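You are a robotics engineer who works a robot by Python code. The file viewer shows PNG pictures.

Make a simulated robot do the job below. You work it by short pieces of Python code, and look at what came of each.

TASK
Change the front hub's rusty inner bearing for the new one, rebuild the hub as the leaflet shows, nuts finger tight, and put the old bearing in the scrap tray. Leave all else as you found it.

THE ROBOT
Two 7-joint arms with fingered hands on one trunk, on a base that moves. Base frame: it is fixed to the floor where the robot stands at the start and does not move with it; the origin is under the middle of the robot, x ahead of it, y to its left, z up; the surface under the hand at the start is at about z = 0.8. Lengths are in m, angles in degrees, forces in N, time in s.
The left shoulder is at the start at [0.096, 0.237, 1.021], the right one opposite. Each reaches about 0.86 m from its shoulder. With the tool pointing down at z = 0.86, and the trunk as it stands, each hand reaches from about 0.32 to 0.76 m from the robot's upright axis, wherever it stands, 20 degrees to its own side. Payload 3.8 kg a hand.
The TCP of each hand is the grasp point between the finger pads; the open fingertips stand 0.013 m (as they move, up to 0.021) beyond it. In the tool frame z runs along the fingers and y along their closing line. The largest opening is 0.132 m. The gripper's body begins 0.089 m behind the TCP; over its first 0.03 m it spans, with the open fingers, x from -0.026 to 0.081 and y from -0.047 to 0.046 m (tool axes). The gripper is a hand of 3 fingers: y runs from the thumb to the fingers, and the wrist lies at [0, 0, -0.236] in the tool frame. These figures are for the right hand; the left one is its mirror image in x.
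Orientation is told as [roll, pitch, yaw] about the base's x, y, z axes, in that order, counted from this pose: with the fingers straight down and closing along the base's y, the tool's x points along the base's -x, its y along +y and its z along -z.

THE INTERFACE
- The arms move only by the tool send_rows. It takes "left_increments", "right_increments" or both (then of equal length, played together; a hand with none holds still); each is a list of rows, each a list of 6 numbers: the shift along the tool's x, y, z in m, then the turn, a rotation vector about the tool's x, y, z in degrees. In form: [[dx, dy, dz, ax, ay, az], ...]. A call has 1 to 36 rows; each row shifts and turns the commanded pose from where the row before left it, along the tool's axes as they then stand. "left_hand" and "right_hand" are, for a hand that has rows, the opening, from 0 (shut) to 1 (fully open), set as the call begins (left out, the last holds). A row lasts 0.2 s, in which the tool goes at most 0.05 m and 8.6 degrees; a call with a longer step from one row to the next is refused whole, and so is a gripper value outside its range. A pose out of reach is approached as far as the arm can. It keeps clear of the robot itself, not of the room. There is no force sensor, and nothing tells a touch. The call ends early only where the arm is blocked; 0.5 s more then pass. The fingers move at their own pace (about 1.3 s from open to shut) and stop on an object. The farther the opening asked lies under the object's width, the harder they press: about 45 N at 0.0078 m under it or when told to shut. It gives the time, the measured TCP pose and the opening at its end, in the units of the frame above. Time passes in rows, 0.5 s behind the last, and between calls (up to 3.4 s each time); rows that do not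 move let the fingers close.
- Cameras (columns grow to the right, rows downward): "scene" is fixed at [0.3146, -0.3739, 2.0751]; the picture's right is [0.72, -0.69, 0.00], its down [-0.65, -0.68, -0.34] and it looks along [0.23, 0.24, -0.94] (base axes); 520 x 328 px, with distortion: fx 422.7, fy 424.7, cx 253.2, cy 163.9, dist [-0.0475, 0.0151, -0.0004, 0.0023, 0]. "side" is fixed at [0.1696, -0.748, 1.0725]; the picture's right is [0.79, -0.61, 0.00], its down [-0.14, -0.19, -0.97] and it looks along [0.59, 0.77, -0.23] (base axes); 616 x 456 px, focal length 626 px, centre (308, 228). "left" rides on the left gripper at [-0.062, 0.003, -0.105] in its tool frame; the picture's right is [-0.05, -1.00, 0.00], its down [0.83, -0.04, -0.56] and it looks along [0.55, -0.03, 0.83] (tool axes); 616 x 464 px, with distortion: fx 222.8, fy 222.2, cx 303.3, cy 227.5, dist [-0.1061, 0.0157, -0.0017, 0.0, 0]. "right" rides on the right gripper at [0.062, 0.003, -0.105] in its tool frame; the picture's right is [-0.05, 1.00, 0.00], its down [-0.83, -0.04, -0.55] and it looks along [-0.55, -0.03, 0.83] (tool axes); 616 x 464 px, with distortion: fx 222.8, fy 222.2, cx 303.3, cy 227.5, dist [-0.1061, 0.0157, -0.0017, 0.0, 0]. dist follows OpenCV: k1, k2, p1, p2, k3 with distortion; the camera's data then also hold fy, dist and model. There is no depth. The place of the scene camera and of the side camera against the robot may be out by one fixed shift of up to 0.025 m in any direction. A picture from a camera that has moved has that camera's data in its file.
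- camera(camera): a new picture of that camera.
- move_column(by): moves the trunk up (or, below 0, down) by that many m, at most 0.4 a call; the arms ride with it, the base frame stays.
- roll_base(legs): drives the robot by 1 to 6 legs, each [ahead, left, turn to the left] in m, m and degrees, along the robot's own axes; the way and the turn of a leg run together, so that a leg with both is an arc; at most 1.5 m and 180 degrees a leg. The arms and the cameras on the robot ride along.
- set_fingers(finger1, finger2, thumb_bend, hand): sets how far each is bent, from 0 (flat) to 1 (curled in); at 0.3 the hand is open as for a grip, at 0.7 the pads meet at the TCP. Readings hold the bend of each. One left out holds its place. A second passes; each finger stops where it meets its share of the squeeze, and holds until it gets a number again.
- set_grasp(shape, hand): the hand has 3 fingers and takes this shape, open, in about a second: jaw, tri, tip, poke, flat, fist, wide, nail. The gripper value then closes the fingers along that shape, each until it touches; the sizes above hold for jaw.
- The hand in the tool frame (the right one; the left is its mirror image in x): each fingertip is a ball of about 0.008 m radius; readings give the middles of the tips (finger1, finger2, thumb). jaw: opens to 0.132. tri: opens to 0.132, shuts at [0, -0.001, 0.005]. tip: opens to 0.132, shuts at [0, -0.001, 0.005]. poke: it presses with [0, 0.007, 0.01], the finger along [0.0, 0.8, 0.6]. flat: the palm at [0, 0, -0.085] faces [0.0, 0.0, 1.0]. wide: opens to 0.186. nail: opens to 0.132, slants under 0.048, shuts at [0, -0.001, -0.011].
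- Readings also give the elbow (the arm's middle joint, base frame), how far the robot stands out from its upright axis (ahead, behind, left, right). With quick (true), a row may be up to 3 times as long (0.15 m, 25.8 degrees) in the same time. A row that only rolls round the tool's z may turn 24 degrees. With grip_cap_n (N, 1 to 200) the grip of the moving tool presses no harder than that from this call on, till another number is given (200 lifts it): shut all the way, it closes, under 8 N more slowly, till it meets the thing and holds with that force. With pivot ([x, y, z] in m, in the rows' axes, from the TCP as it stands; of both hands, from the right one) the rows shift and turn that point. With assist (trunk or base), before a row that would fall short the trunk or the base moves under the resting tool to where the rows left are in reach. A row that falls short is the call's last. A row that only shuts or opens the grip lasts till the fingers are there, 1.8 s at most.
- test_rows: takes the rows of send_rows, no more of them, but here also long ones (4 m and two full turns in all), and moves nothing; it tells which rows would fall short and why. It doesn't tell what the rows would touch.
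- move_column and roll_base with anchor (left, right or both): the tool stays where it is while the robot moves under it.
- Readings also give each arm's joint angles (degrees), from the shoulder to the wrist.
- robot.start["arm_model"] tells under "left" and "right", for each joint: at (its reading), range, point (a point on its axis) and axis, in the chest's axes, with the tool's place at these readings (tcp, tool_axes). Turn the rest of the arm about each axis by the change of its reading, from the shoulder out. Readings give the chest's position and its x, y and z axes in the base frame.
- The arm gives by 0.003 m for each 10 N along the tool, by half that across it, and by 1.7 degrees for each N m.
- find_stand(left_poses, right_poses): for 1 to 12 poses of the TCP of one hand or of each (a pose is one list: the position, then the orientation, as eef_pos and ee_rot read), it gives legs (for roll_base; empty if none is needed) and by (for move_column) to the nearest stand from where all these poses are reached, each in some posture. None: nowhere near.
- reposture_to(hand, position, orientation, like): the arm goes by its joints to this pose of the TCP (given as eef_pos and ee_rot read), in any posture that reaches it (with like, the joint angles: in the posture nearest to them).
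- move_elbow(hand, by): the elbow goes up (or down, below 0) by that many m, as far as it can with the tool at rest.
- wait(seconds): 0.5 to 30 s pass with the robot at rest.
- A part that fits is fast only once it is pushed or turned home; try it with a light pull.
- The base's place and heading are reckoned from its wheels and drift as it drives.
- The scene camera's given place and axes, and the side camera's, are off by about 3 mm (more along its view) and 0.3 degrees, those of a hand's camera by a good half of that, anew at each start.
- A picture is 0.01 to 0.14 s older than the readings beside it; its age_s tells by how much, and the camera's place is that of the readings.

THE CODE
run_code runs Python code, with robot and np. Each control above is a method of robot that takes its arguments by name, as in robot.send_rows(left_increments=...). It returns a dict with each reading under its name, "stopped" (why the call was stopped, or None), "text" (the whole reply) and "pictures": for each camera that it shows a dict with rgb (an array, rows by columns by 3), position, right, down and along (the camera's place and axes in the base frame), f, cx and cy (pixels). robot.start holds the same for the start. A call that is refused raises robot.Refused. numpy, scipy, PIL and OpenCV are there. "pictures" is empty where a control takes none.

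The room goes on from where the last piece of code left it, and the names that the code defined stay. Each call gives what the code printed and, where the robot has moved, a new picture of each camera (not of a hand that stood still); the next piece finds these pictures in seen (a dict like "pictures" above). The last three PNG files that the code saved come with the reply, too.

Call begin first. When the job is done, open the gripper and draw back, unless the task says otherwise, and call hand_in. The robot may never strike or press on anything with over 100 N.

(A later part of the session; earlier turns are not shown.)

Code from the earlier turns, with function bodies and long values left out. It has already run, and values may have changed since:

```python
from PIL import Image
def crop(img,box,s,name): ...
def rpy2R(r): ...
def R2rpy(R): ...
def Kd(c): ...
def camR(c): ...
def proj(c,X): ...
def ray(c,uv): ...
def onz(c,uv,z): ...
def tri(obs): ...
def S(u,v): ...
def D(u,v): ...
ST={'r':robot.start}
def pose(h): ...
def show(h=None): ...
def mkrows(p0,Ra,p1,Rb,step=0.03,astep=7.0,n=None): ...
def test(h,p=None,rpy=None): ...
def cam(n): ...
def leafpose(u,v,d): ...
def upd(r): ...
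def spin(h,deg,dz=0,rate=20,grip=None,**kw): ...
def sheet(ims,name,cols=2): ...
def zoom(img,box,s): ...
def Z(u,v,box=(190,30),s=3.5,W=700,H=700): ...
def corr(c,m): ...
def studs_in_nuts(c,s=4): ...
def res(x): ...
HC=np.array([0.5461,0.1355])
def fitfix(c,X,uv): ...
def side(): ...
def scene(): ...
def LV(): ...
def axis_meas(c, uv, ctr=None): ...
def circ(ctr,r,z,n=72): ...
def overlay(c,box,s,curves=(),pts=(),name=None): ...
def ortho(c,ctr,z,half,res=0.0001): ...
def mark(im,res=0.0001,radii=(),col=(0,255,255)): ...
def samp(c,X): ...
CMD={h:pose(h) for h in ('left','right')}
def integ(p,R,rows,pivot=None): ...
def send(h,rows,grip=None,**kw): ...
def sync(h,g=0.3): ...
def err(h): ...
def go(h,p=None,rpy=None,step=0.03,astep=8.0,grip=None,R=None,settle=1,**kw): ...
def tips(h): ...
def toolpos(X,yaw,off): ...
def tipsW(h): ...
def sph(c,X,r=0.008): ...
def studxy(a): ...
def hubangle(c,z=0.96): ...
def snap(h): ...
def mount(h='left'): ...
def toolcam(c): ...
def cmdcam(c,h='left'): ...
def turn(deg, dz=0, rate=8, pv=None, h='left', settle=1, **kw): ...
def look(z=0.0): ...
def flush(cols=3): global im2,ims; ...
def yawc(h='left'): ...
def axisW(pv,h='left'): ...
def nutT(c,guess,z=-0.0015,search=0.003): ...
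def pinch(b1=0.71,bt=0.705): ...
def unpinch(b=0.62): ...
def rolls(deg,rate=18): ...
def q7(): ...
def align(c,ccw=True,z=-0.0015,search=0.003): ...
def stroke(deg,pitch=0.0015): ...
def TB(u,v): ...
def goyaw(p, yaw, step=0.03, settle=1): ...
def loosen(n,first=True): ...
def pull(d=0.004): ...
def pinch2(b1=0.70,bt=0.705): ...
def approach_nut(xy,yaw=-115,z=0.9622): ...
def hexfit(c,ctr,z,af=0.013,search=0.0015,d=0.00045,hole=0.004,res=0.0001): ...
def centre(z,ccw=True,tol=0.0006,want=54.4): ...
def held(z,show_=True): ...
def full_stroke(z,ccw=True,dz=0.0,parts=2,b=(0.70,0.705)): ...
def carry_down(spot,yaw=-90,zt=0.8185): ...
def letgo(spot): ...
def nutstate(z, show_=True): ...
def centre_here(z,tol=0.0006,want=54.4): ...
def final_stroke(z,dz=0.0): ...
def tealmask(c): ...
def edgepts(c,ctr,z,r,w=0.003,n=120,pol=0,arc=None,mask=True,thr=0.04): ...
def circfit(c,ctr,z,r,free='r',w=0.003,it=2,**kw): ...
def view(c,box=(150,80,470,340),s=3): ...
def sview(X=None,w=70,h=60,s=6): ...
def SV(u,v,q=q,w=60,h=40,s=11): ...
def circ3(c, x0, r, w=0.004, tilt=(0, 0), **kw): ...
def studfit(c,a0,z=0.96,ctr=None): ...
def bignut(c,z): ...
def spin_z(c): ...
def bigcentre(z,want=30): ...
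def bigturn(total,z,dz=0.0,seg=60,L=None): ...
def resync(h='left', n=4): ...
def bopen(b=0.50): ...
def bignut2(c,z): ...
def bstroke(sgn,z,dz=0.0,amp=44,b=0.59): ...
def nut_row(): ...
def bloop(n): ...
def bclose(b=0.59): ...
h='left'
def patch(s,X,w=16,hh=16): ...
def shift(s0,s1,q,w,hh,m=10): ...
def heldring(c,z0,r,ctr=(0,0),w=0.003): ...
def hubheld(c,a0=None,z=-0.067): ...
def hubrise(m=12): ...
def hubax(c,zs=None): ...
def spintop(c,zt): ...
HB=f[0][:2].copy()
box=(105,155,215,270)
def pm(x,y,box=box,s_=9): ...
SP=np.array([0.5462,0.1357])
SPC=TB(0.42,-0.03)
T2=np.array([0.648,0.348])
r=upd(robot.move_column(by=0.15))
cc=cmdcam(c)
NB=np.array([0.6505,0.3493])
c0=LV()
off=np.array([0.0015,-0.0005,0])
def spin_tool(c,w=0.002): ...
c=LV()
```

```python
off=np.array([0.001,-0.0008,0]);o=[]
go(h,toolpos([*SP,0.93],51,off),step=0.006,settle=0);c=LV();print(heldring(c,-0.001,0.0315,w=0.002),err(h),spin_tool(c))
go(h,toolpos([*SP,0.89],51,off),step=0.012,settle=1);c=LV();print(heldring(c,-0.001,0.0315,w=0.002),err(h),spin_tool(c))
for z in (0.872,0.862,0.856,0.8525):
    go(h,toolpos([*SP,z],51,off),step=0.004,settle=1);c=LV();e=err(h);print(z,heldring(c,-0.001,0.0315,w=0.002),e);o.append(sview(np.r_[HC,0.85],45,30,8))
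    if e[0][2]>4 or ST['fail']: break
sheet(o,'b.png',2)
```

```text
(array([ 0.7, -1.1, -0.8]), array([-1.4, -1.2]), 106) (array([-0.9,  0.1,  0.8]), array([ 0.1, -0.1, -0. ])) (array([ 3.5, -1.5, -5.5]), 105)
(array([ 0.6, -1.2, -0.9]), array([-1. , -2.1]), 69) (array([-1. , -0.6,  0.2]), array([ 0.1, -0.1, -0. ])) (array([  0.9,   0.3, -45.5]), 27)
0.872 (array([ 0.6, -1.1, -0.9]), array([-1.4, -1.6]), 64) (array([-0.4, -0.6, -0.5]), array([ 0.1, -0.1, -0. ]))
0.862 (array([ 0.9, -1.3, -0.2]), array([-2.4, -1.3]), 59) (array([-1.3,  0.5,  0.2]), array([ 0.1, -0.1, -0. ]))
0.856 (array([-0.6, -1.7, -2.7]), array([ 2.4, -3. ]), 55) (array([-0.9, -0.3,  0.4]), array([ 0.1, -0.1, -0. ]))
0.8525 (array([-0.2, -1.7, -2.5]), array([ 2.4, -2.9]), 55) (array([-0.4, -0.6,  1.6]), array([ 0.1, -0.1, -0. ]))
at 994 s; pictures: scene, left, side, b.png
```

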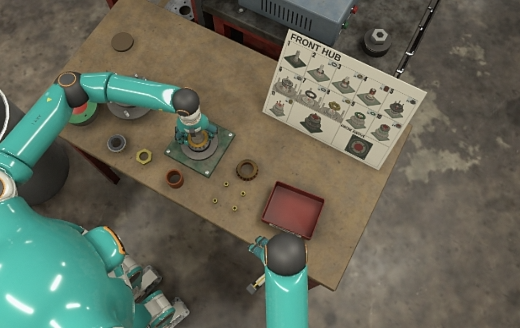

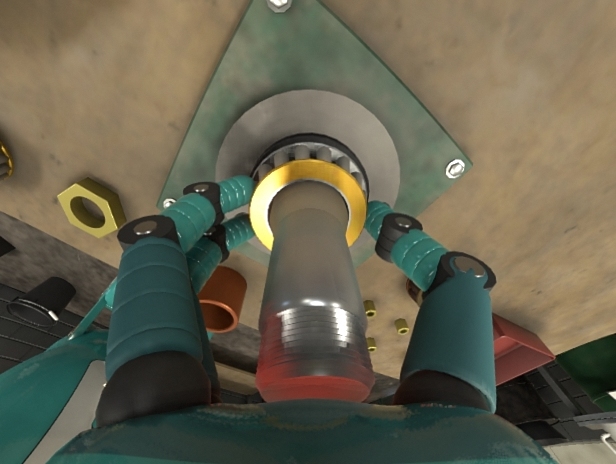

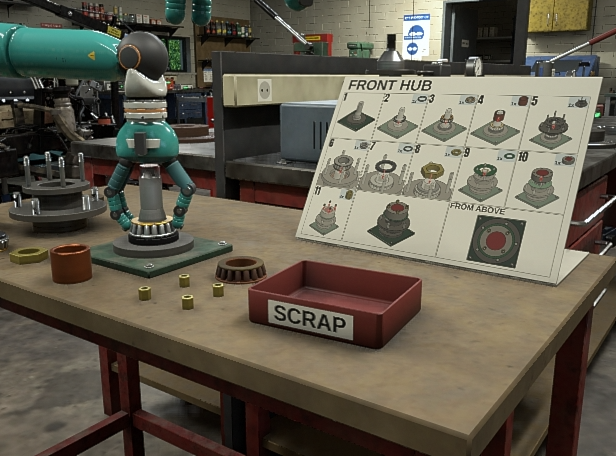

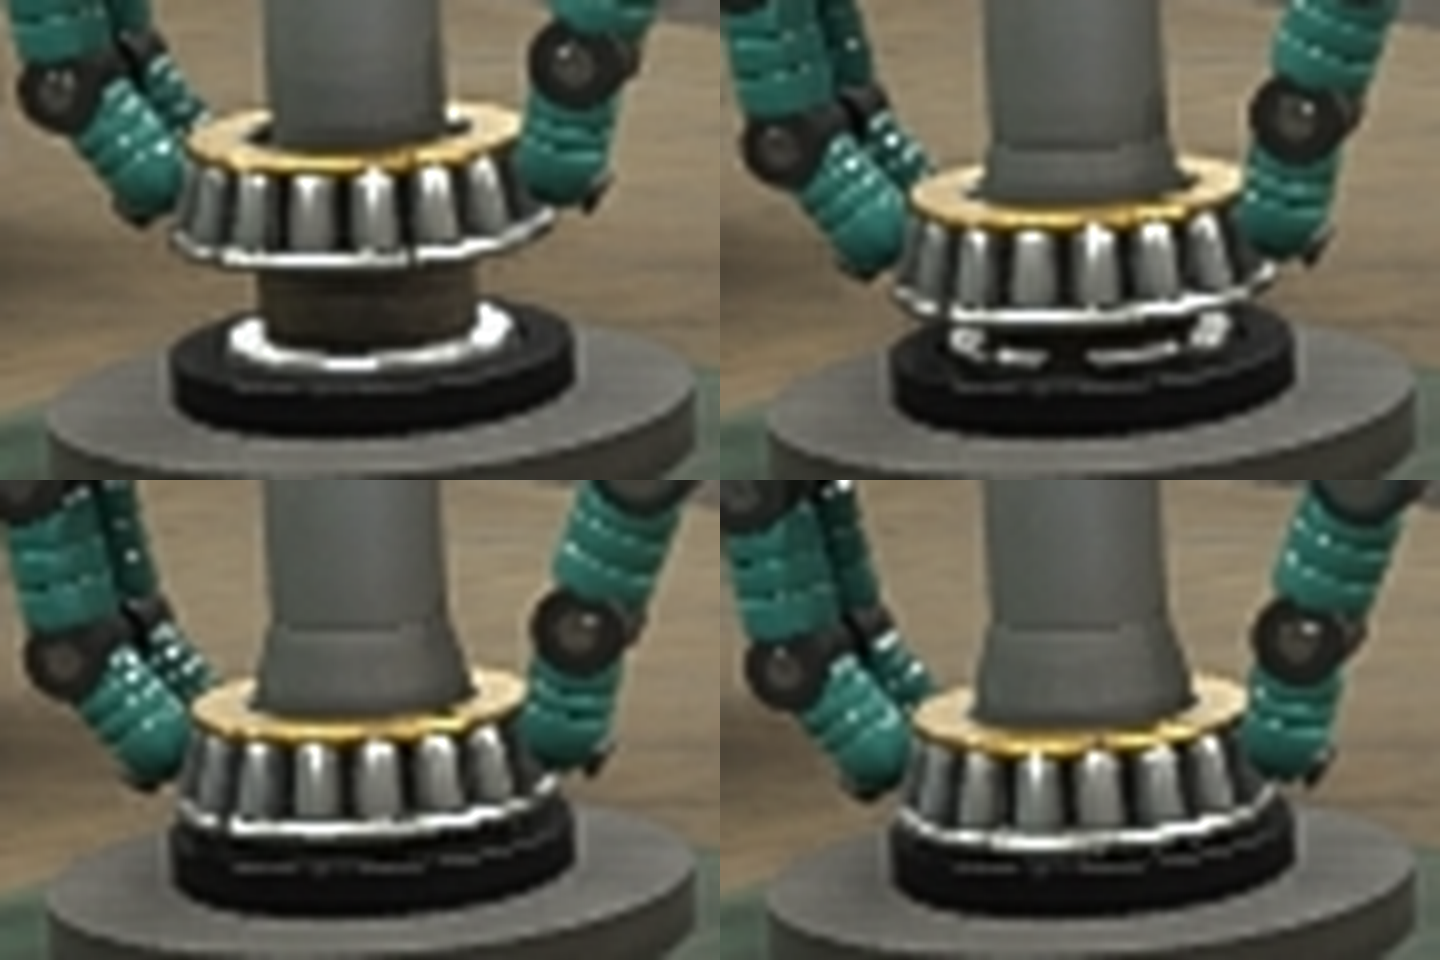

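```python
go(h,toolpos([*SP,0.8505],51,off),step=0.002,settle=1);print(err(h))
go(h,toolpos([*SP,0.852],51,off),step=0.002,settle=0)
send(h,[[0]*6]*3,grip=0.68);go(h,[*SP,0.872],step=0.008,settle=1)
c=LV();cc=cmdcam(c);print('brg',circfit(cc,SP,0.8525,0.0313,free='r',w=0.0015),err(h))
s=side();o=[overlay(s,box,9,[],[])]
go(h,[*SP,0.975],step=0.03,settle=0);go(h,[*SPC,0.975],[0,0,17],step=0.035,settle=0,grip=0.6);go(h,[*SPC,0.865],step=0.035,settle=2)
c=LV();cc=cmdcam(c);f=circfit(cc,SPC,0.8405,0.026,free='r',w=0.004);print(f,circ3(cc,f[0][:3],0.026,w=0.0015),err(h))
sheet(o,'b.png',1);Image.fromarray(mark(ortho(cc,f[0],0.8405,0.04,0.0001),0.0001,(0.026,0.0215))).save('a.png')
```

```text
(array([-0.3, -0.6,  3.3]), array([0.1, 0. , 0. ]))
brg (array([0.545 , 0.134 , 0.8525, 0.032 ]), 50) (array([-0.4, -0.1,  0.1]), array([ 0.1, -0.1, -0. ]))
(array([0.4113, 0.0946, 0.8405, 0.0229]), 62) (array([0.407 , 0.0924, 0.8357]), array([-1.8, -0.4]), 152) (array([0.1, 2.2, 1.9]), array([-0.1,  0.1, -0.2]))
at 1002 s; pictures: scene, left, side, b.png, a.png
```

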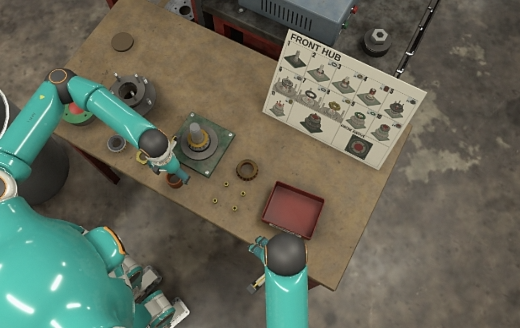

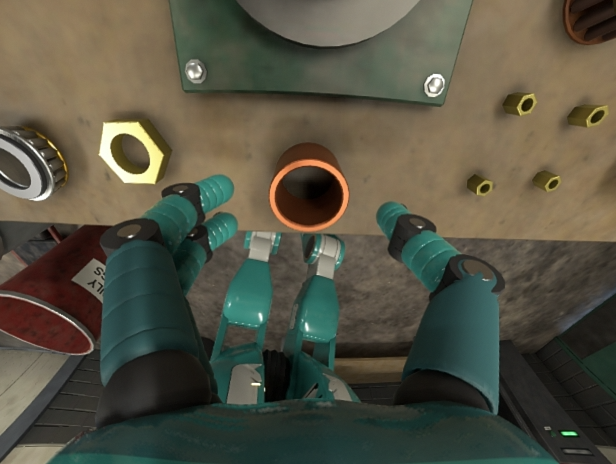

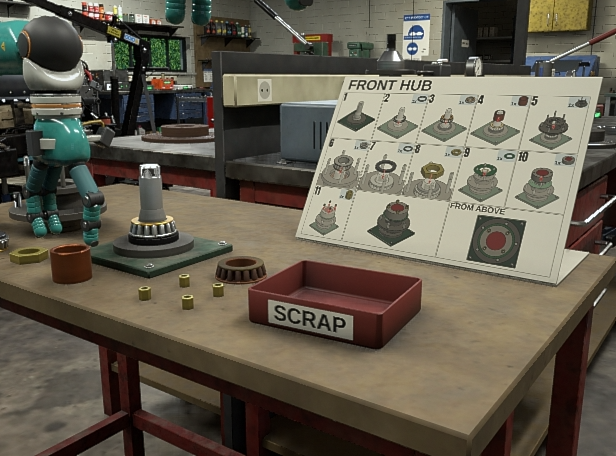

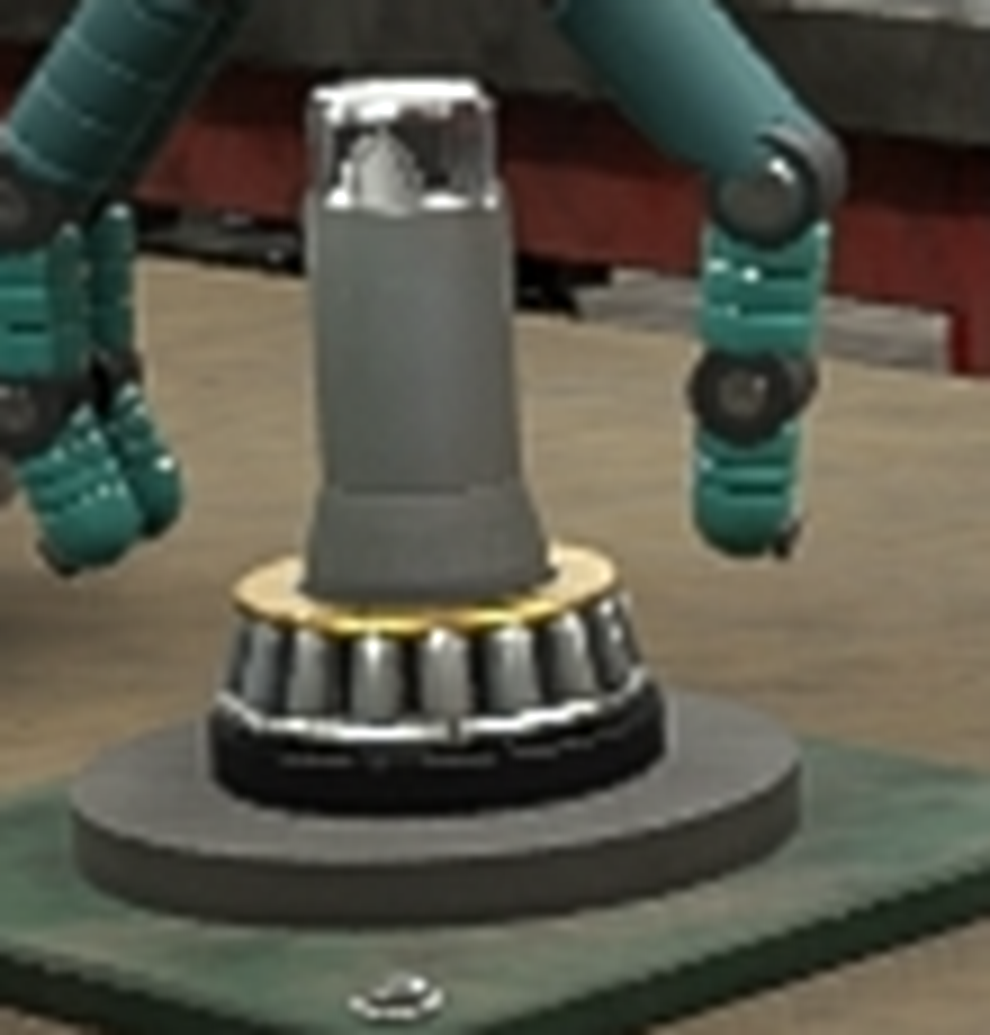

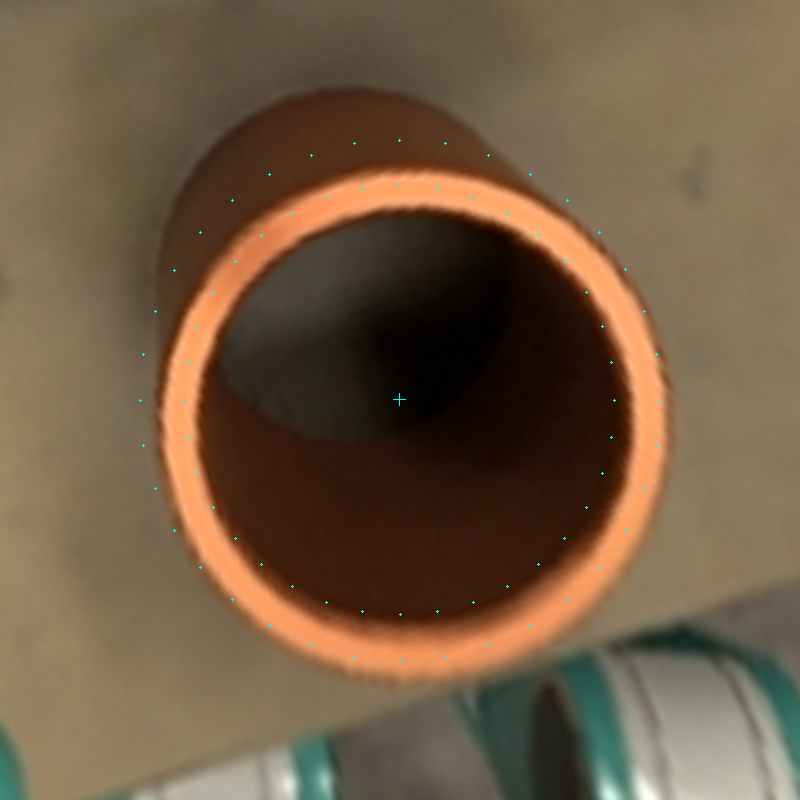

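```python
SPC=np.array([0.4080,0.0932])
go(h,[*SPC,0.835],step=0.012,settle=0);go(h,[*SPC,0.8205],step=0.005,settle=1)
send(h,[[0]*6]*4,grip=0.30,grip_cap_n=15);print(tips(h).tolist(),ST['r']['left_grip_width'],err(h))
c0=LV();print(heldring(c0,-0.0165,0.0255,w=0.0015))
go(h,[*SPC,0.835],step=0.005,settle=0);go(h,[*SPC,0.98],step=0.025,settle=0)
go(h,[*SP,0.98],[0,0,51],step=0.025,settle=0);go(h,[*SP,0.966],step=0.007,settle=2)
c=LV();print(heldring(c,-0.0165,0.0255,w=0.0015),err(h),ST['r']['left_grip_width'])
tc=toolcam(c);Image.fromarray(overlay(tc,(220,120,390,300),5,[circ([0,-0.001],0.026,-0.0165),circ([0,-0.001],0.0215,0.0245),circ([0,0],0.0135,0.0305)])).save('a.png');Image.fromarray(sview(np.r_[HC,0.955],45,35,10)).save('b.png')
```

```text
[[-0.0126, 0.0304, 0.0048], [0.0122, 0.0296, 0.005], [0.0003, -0.0305, 0.0036]] 0.0435 (array([0.4, 0.1, 1.3]), array([-0.1,  0.1, -0.2]))
(array([ -1.8,   1. , -19.5]), array([8.1, 3.4]), 85)
(array([  0.7,   0.4, -15.8]), array([-1.8,  5.4]), 83) (array([ 0.9, -1.2,  0.8]), array([ 0.1, -0.1,  0.1])) 0.0437
at 1011 s; pictures: scene, left, side, a.png, b.png
```

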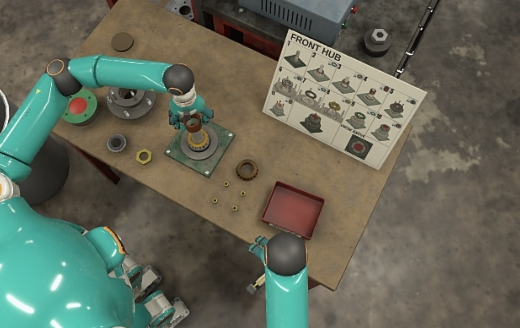

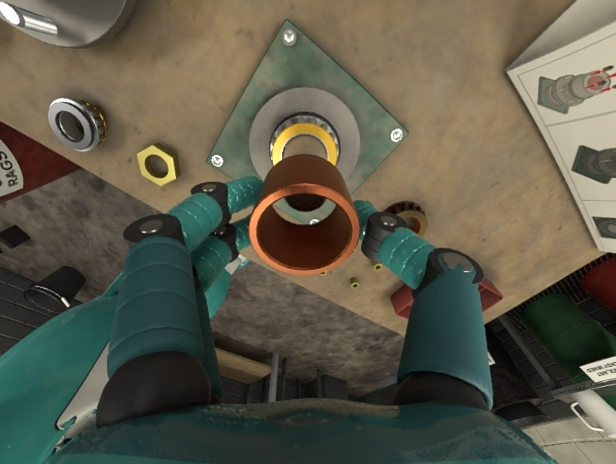

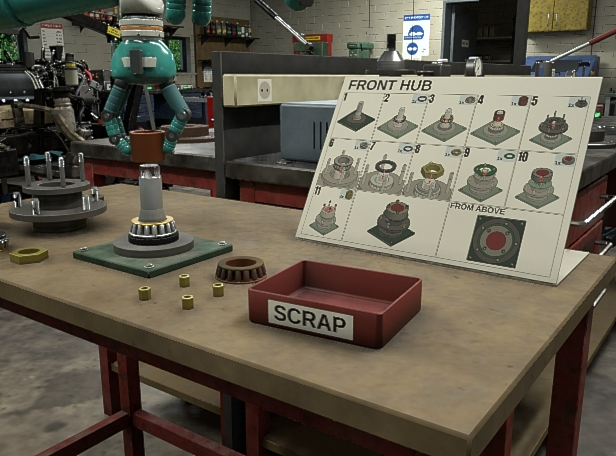

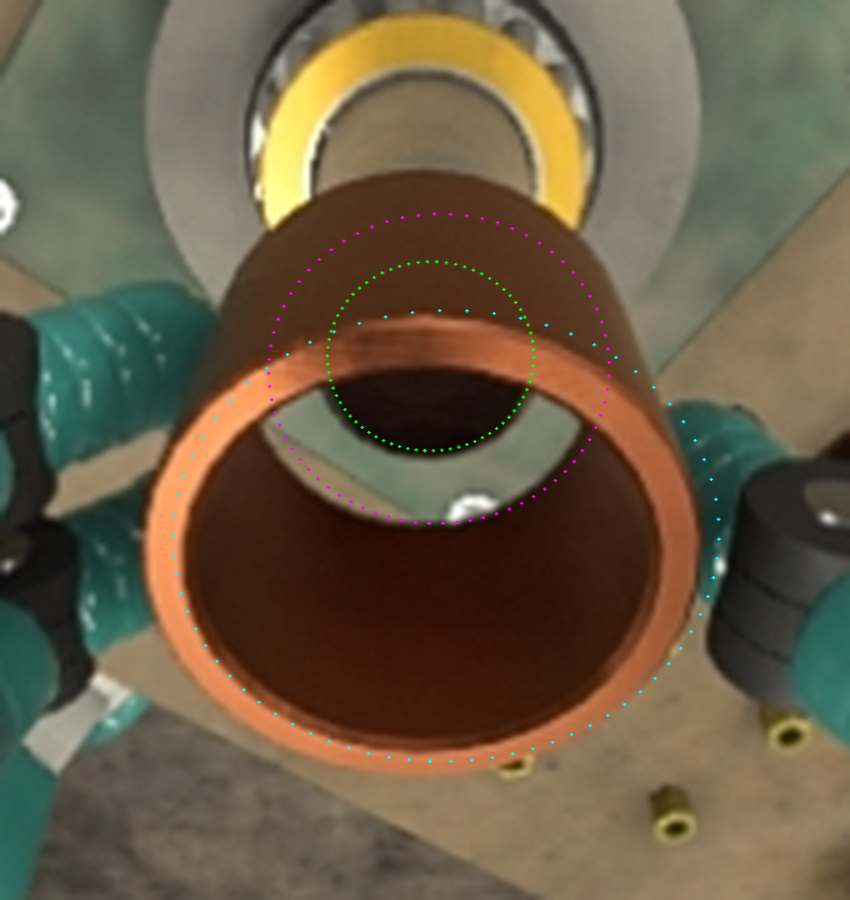

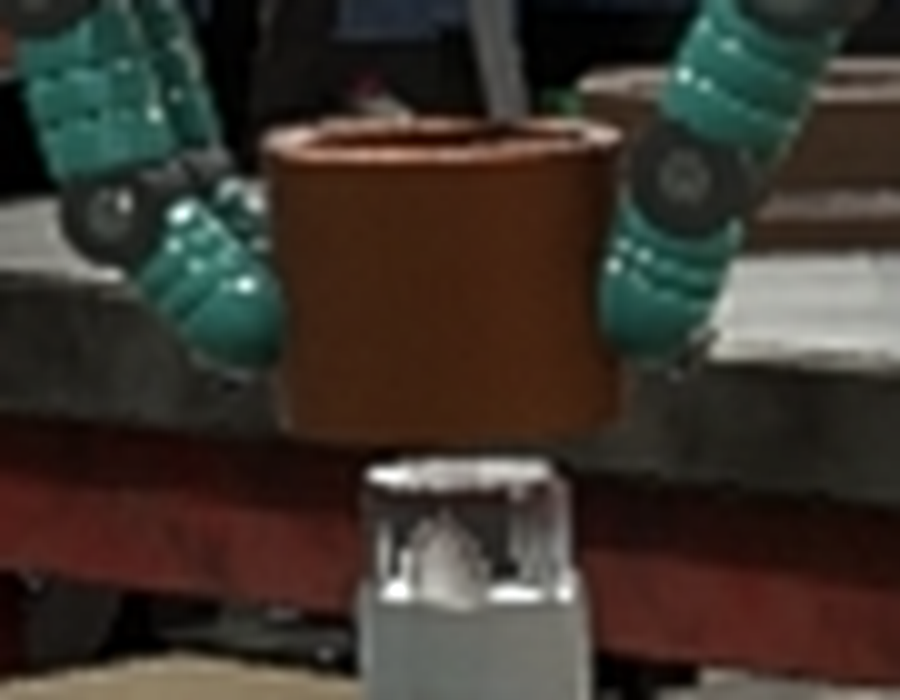

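```python
off=np.array([0.0,0.0008,0]);o=[]
go(h,toolpos([*SP,0.945],51,off),step=0.005,settle=0);print(err(h))
go(h,toolpos([*SP,0.895],51,off),step=0.012,settle=0)
for z in (0.886,0.880,0.8765):
    go(h,toolpos([*SP,z],51,off),step=0.003,settle=1);e=err(h);print(z,e);o.append(sview(np.r_[HC,0.87],45,35,8))
    if e[0][2]>4 or ST['fail']: break
if z<0.877:
    send(h,[[0]*6]*3,grip=0.56);go(h,[*SP,0.955],step=0.02,settle=1)
    c=LV();cc=cmdcam(c);print('spindle',circfit(cc,SP,0.9355,0.0135,free='r',w=0.0012),'spacer',circfit(cc,SP,0.894,0.026,free='r',w=0.0015))
    Image.fromarray(overlay(side(),box,9,[],[])).save('a.png')
sheet(o,'b.png',2)
```

```text
(array([ 0.5, -0.8, -0.4]), array([0.1, 0. , 0. ]))
0.886 (array([ 0.7, -1.3,  1.2]), array([ 0. ,  0. , -0.1]))
0.88 (array([-0.1,  0. ,  0.3]), array([-0. ,  0.1, -0.1]))
0.8765 (array([-0.6, -0.8,  2.7]), array([ 0. ,  0. , -0.1]))
spindle (array([0.5451, 0.1338, 0.9355, 0.0135]), 88) spacer (array([0.5457, 0.1339, 0.894 , 0.0257]), 62)
at 1020 s; pictures: scene, left, side, a.png, b.png
```

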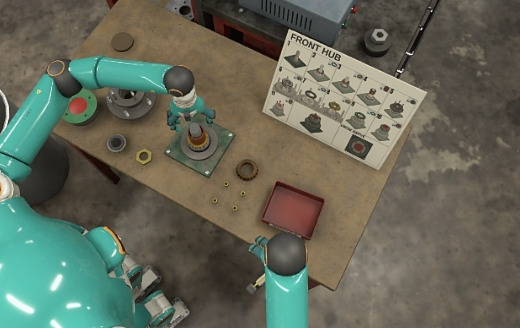

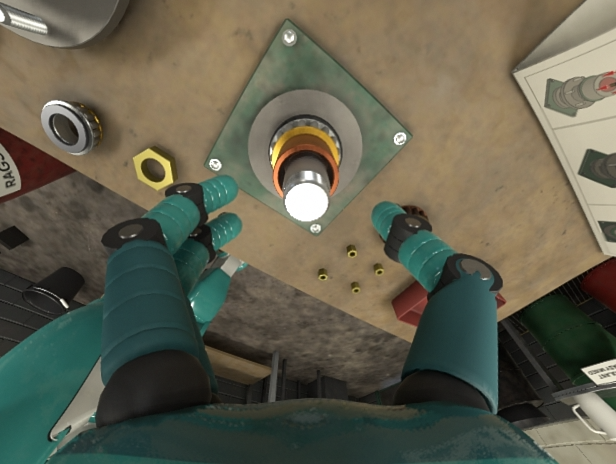

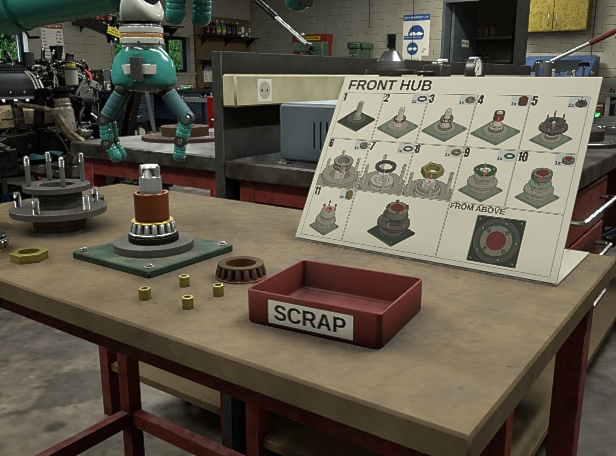

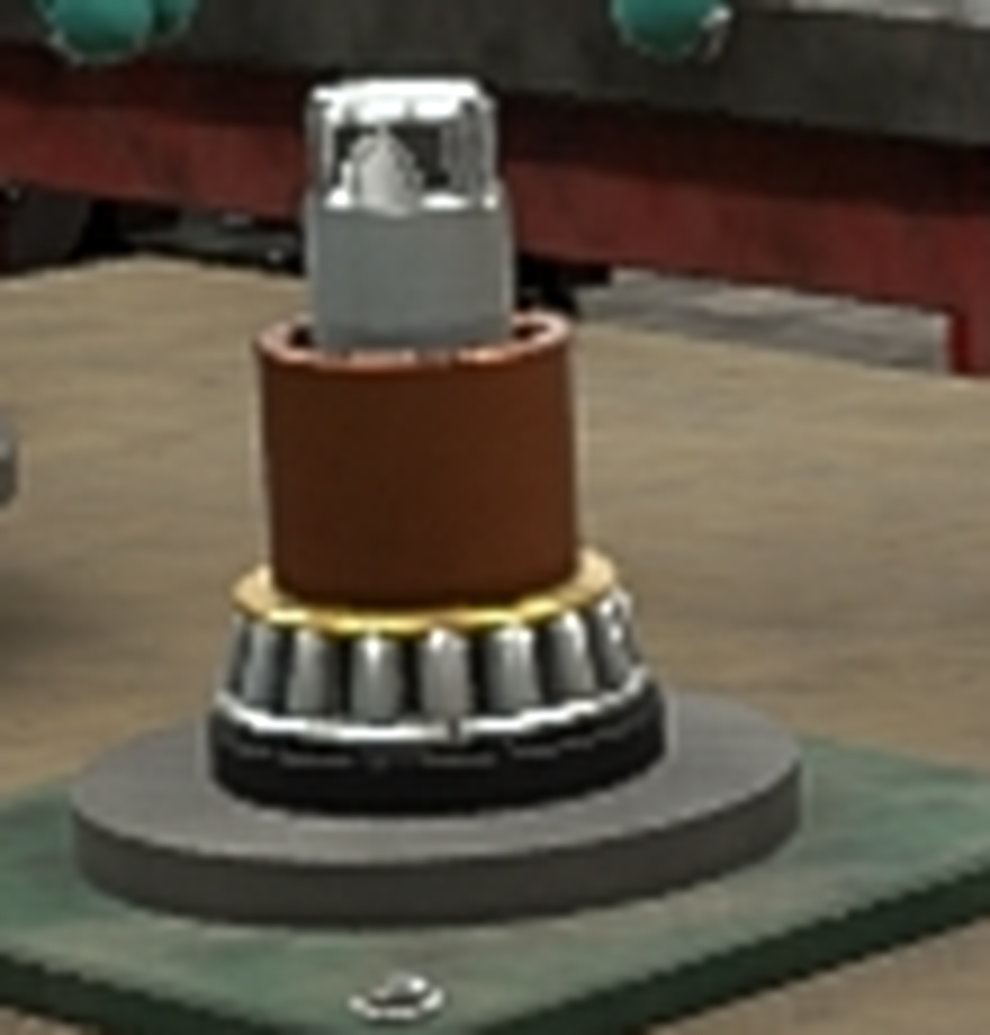

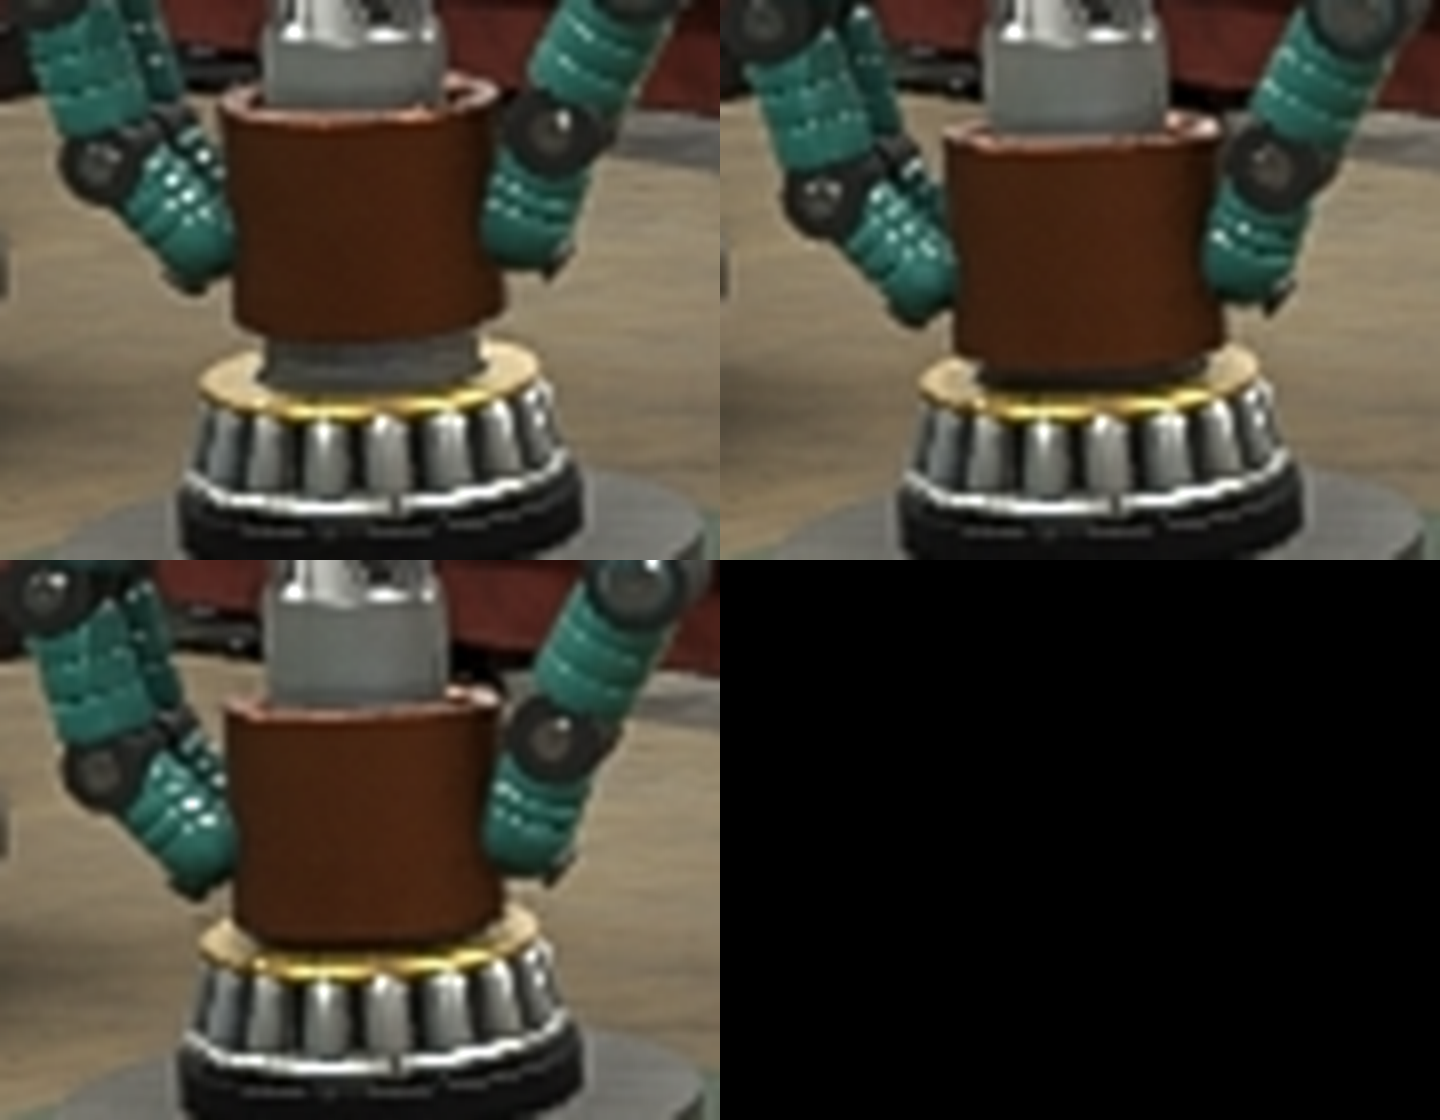

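```python
go(h,[*SP,1.0],step=0.025,settle=0,grip=1.0,grip_cap_n=200)
go(h,[*HB,0.99],[0,0,37.5],step=0.04,settle=0);go(h,[*HB,0.96],step=0.02,settle=0);resync()
c=LV();cc=cmdcam(c);m,a,r_=studfit(cc,-2.5,z=0.931,ctr=HB);print(m,a,r_,err(h))
go(h,[*m,0.895],step=0.015,settle=2)
c=LV();cc=cmdcam(c);f=circ3(cc,[*m,0.877],0.0567,w=0.003);print(f,circfit(cc,m,0.877,0.0567,free='z',w=0.002),err(h));show(h)
Image.fromarray(view(c,(100,40,510,360),2.5)).save('a.png');Image.fromarray(sview(np.r_[HB,0.87],60,60,8)).save('b.png')
```

```text
resync [ 0.4 -1.2 -0. ] [-0.34 -0.13  0.03] [1.2 0.4 0.3]
[0.4854 0.4052] [-2.5 -2.2 -2.4 -2.4] [0.0464 0.0464 0.0463 0.0463] (array([2.1, 0.6, 0. ]), array([-0., -0., -0.]))
(array([0.4849, 0.4049, 0.8778]), array([ 0.6, -0. ]), 108) (array([0.4851, 0.4048, 0.8774, 0.0567]), 71) (array([0.6, 0.8, 1.4]), array([-0., -0., -0.]))
left [0.486, 0.406, 0.8964] [-0.4, 0.1, 37.5] w 0.1309 jaw bend [0.3, 0.3, 0.28] q [74.2, 84.8, -60.3, 95.0, -86.7, 82.8, -24.2] elb [0.2131, 0.5227, 1.1682]
at 1027 s; pictures: scene, left, side, a.png, b.png
```

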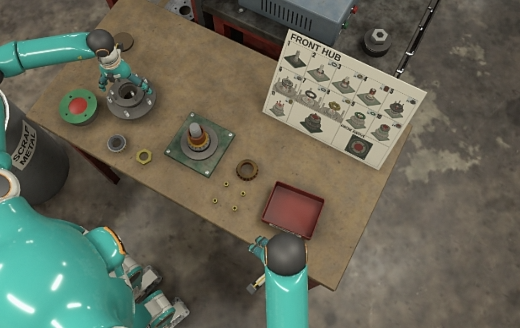

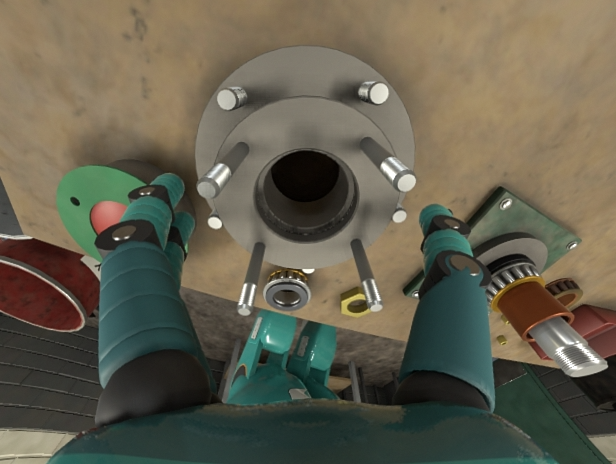

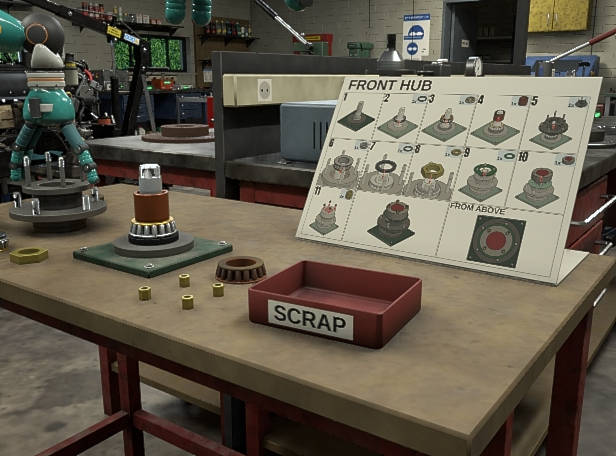

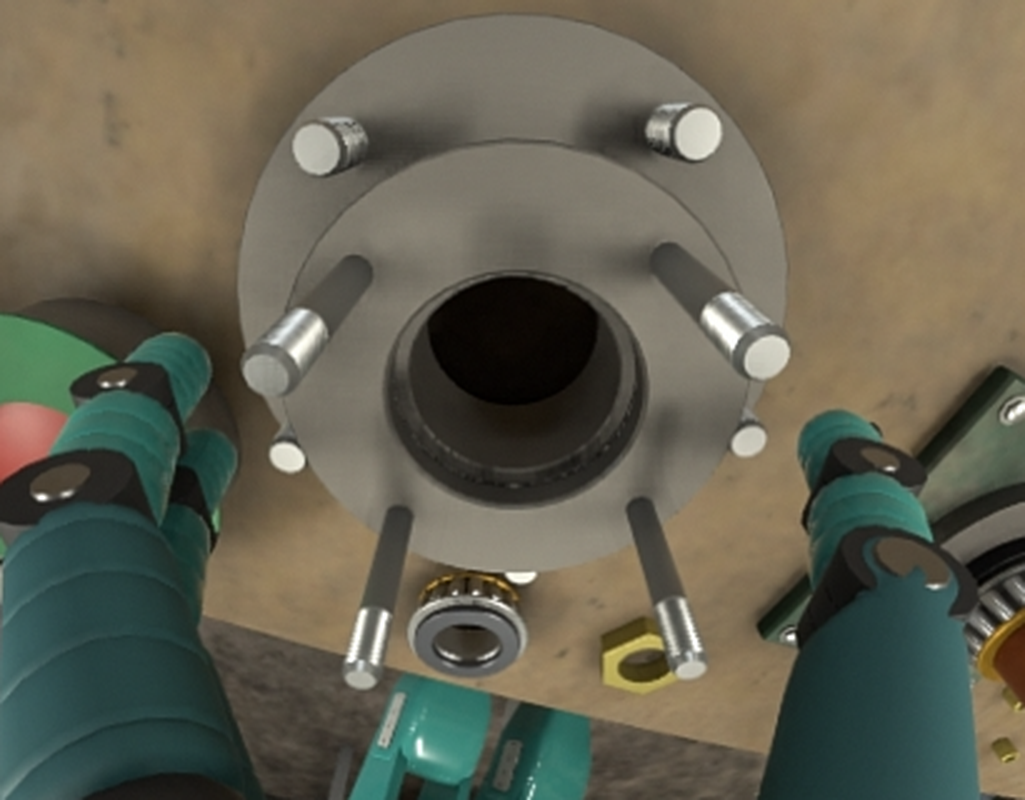

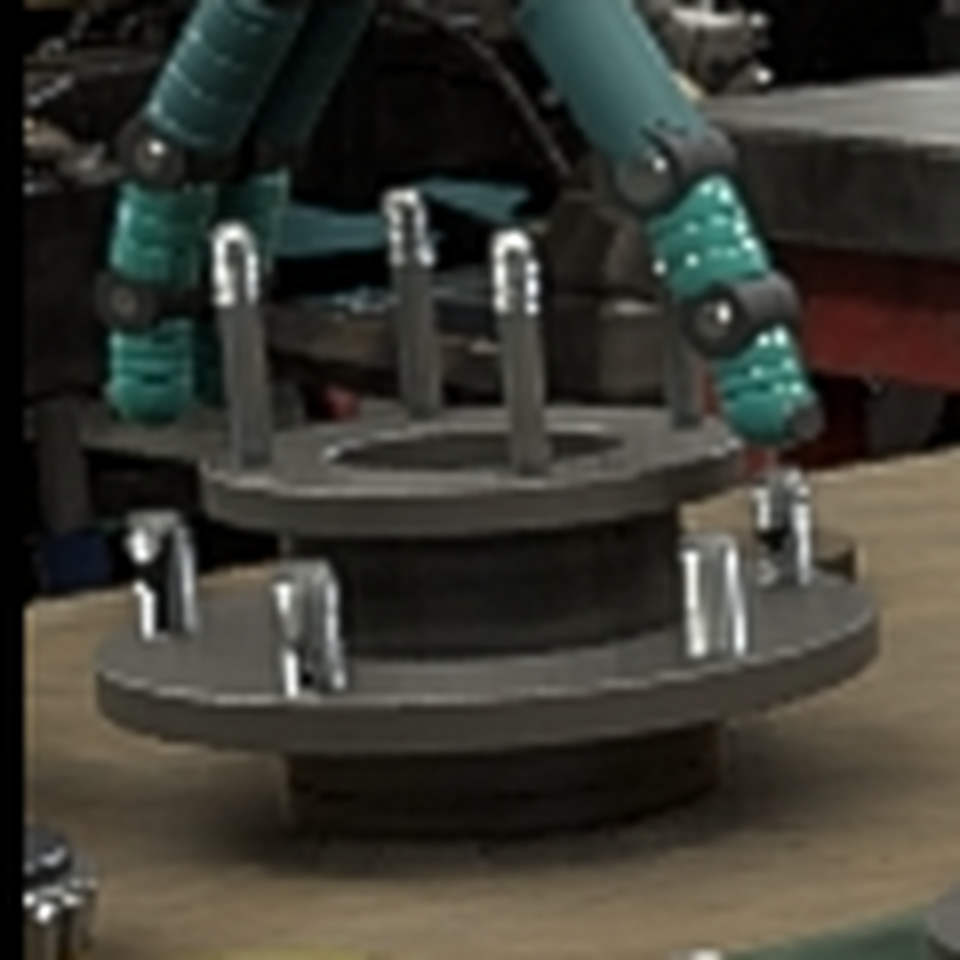

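```python
HB=np.array([0.4850,0.4049])
upd(robot.set_fingers(finger1=0.29,finger2=0.29,thumb_bend=0.25,hand=h))
go(h,[*HB,0.87],step=0.01,settle=0);go(h,[*HB,0.8546],step=0.004,settle=1);print(err(h),tips(h).tolist())
def hubq(c,z0=-0.022):
    q,t,n=circ3(toolcam(c),[0,0,z0],0.0567,w=0.004);return (q*1000).round(1),t,n
o=[sview(np.r_[HB,0.86],55,50,6)];print(hubq(LV()))
send(h,[[0]*6]*3,grip=0.86,grip_cap_n=200);send(h,[[0]*6]*5,grip=0.0);print(err(h),tips(h).tolist(),ST['r']['left_grip_width'],ST['r']['left_bend'])
c=LV();print(hubq(c));o.append(sview(np.r_[HB,0.86],55,50,6))
sheet(o,'b.png',2);Image.fromarray(view(c,(80,20,540,420),2)).save('a.png')
```

```text
(array([1. , 1.6, 1.7]), array([-0. ,  0.1, -0.1])) [[-0.0117, 0.0772, 0.0049], [0.0124, 0.0771, 0.0051], [0.0, -0.0793, 0.0019]]
(array([  1.9,  -0.7, -23.8]), array([ 0.3, -0.2]), 107)
(array([0.9, 1.4, 0.8]), array([ 0.2,  0.4, -0.2])) [[-0.0115, 0.0465, 0.0031], [0.0116, 0.0476, 0.0033], [-0.0005, -0.0584, 0.0029]] 0.0845 [0.47, 0.46, 0.42]
(array([  1. ,   0.8, -24.7]), array([ 0.3, -0.1]), 98)
at 1033 s; pictures: scene, left, side, b.png, a.png
```

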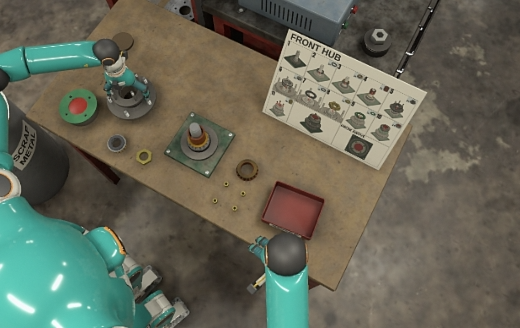

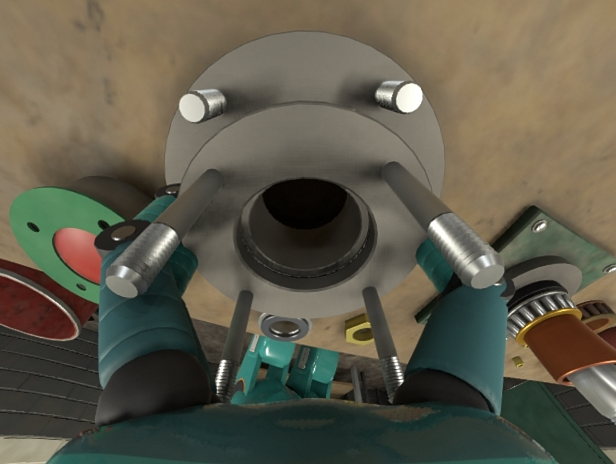

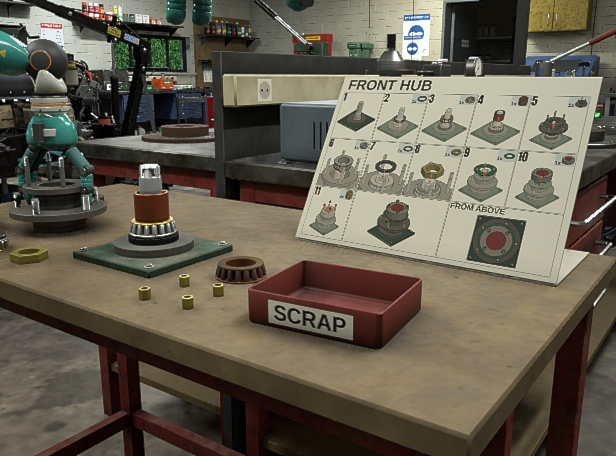

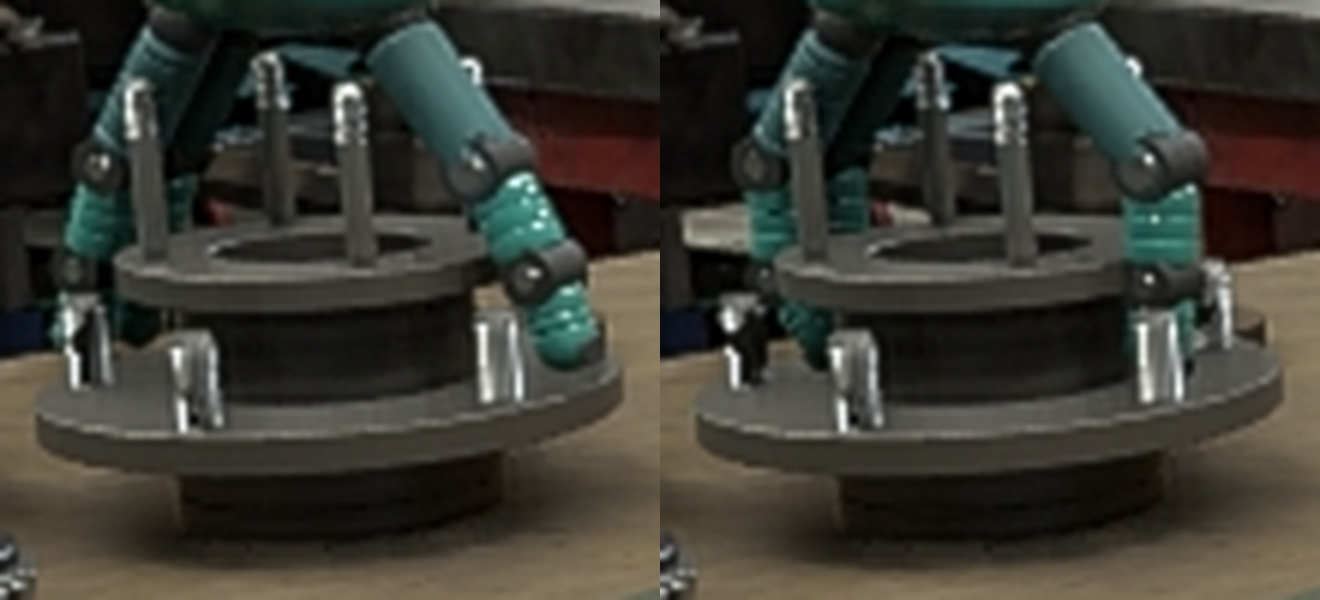

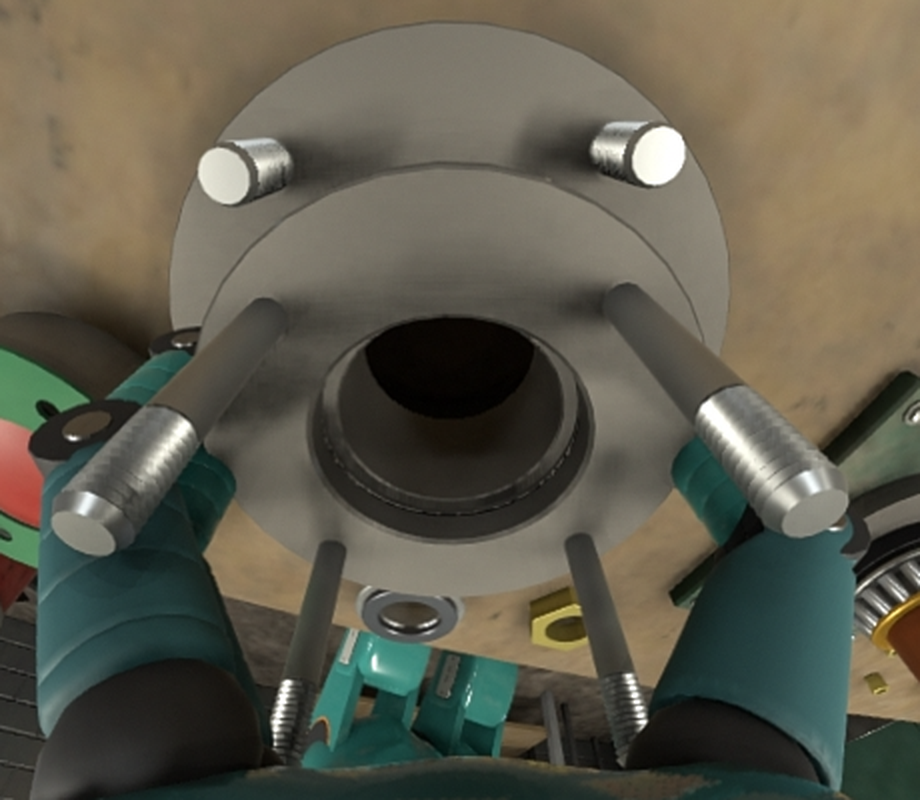

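```python
def hubline(tag=''):
    c=LV();q,t,n=hubq(c,ST.get('hz',-0.024));ST['hz']=q[2]/1000
    print(tag,ST['r']['time_s'],q,t,n,'err',err(h)[0],'w',ST['r']['left_grip_width'],(tips(h)[:,1]*1000).round(1));return c
o=[]
for dz in (0.004,0.008,0.012):
    go(h,[*HB,0.8546+dz],step=0.002,settle=1);hubline(dz)
    if err(h)[0][2]>-2.5 and dz>=0.008: break
o.append(sview(np.r_[HB,0.86],55,50,6))
for k in range(4):
    upd(robot.wait(seconds=4));c=hubline()
o.append(sview(np.r_[HB,0.86],55,50,6));sheet(o,'b.png',2)
```

```text
0.004 1034.1 [  0.9   0.8 -24.4] [0.3 0.2] 93 err [ 0.8  1.4 -3. ] w 0.0836 [ 46.5  47.6 -58.4]
0.008 1035.1 [  0.8   0.9 -24.1] [0.5 0.1] 92 err [ 0.4  1.5 -7.3] w 0.0837 [ 47.9  47.6 -58.4]
0.012 1036.0 [  0.6   1.  -23.9] [ 0.7 -0.1] 91 err [ -0.4   2.1 -11.7] w 0.0836 [ 47.9  47.6 -58.4]
 1040.0 [  0.6   0.9 -24. ] [ 0.8 -0.1] 92 err [ -0.4   2.  -11.8] w 0.0836 [ 47.9  47.6 -58.4]
 1044.0 [  0.6   1.  -23.9] [ 0.8 -0.2] 91 err [ -0.4   2.  -11.8] w 0.0836 [ 47.9  47.6 -58.4]
 1048.0 [  0.6   1.  -23.7] [ 0.5 -0.1] 90 err [ -0.4   2.  -11.8] w 0.0836 [ 47.9  47.6 -58.4]
 1052.0 [  0.6   0.9 -24. ] [ 0.9 -0.2] 88 err [ -0.4   2.  -11.8] w 0.0836 [ 47.9  47.6 -58.4]
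at 1052 s; pictures: scene, side, b.png
```

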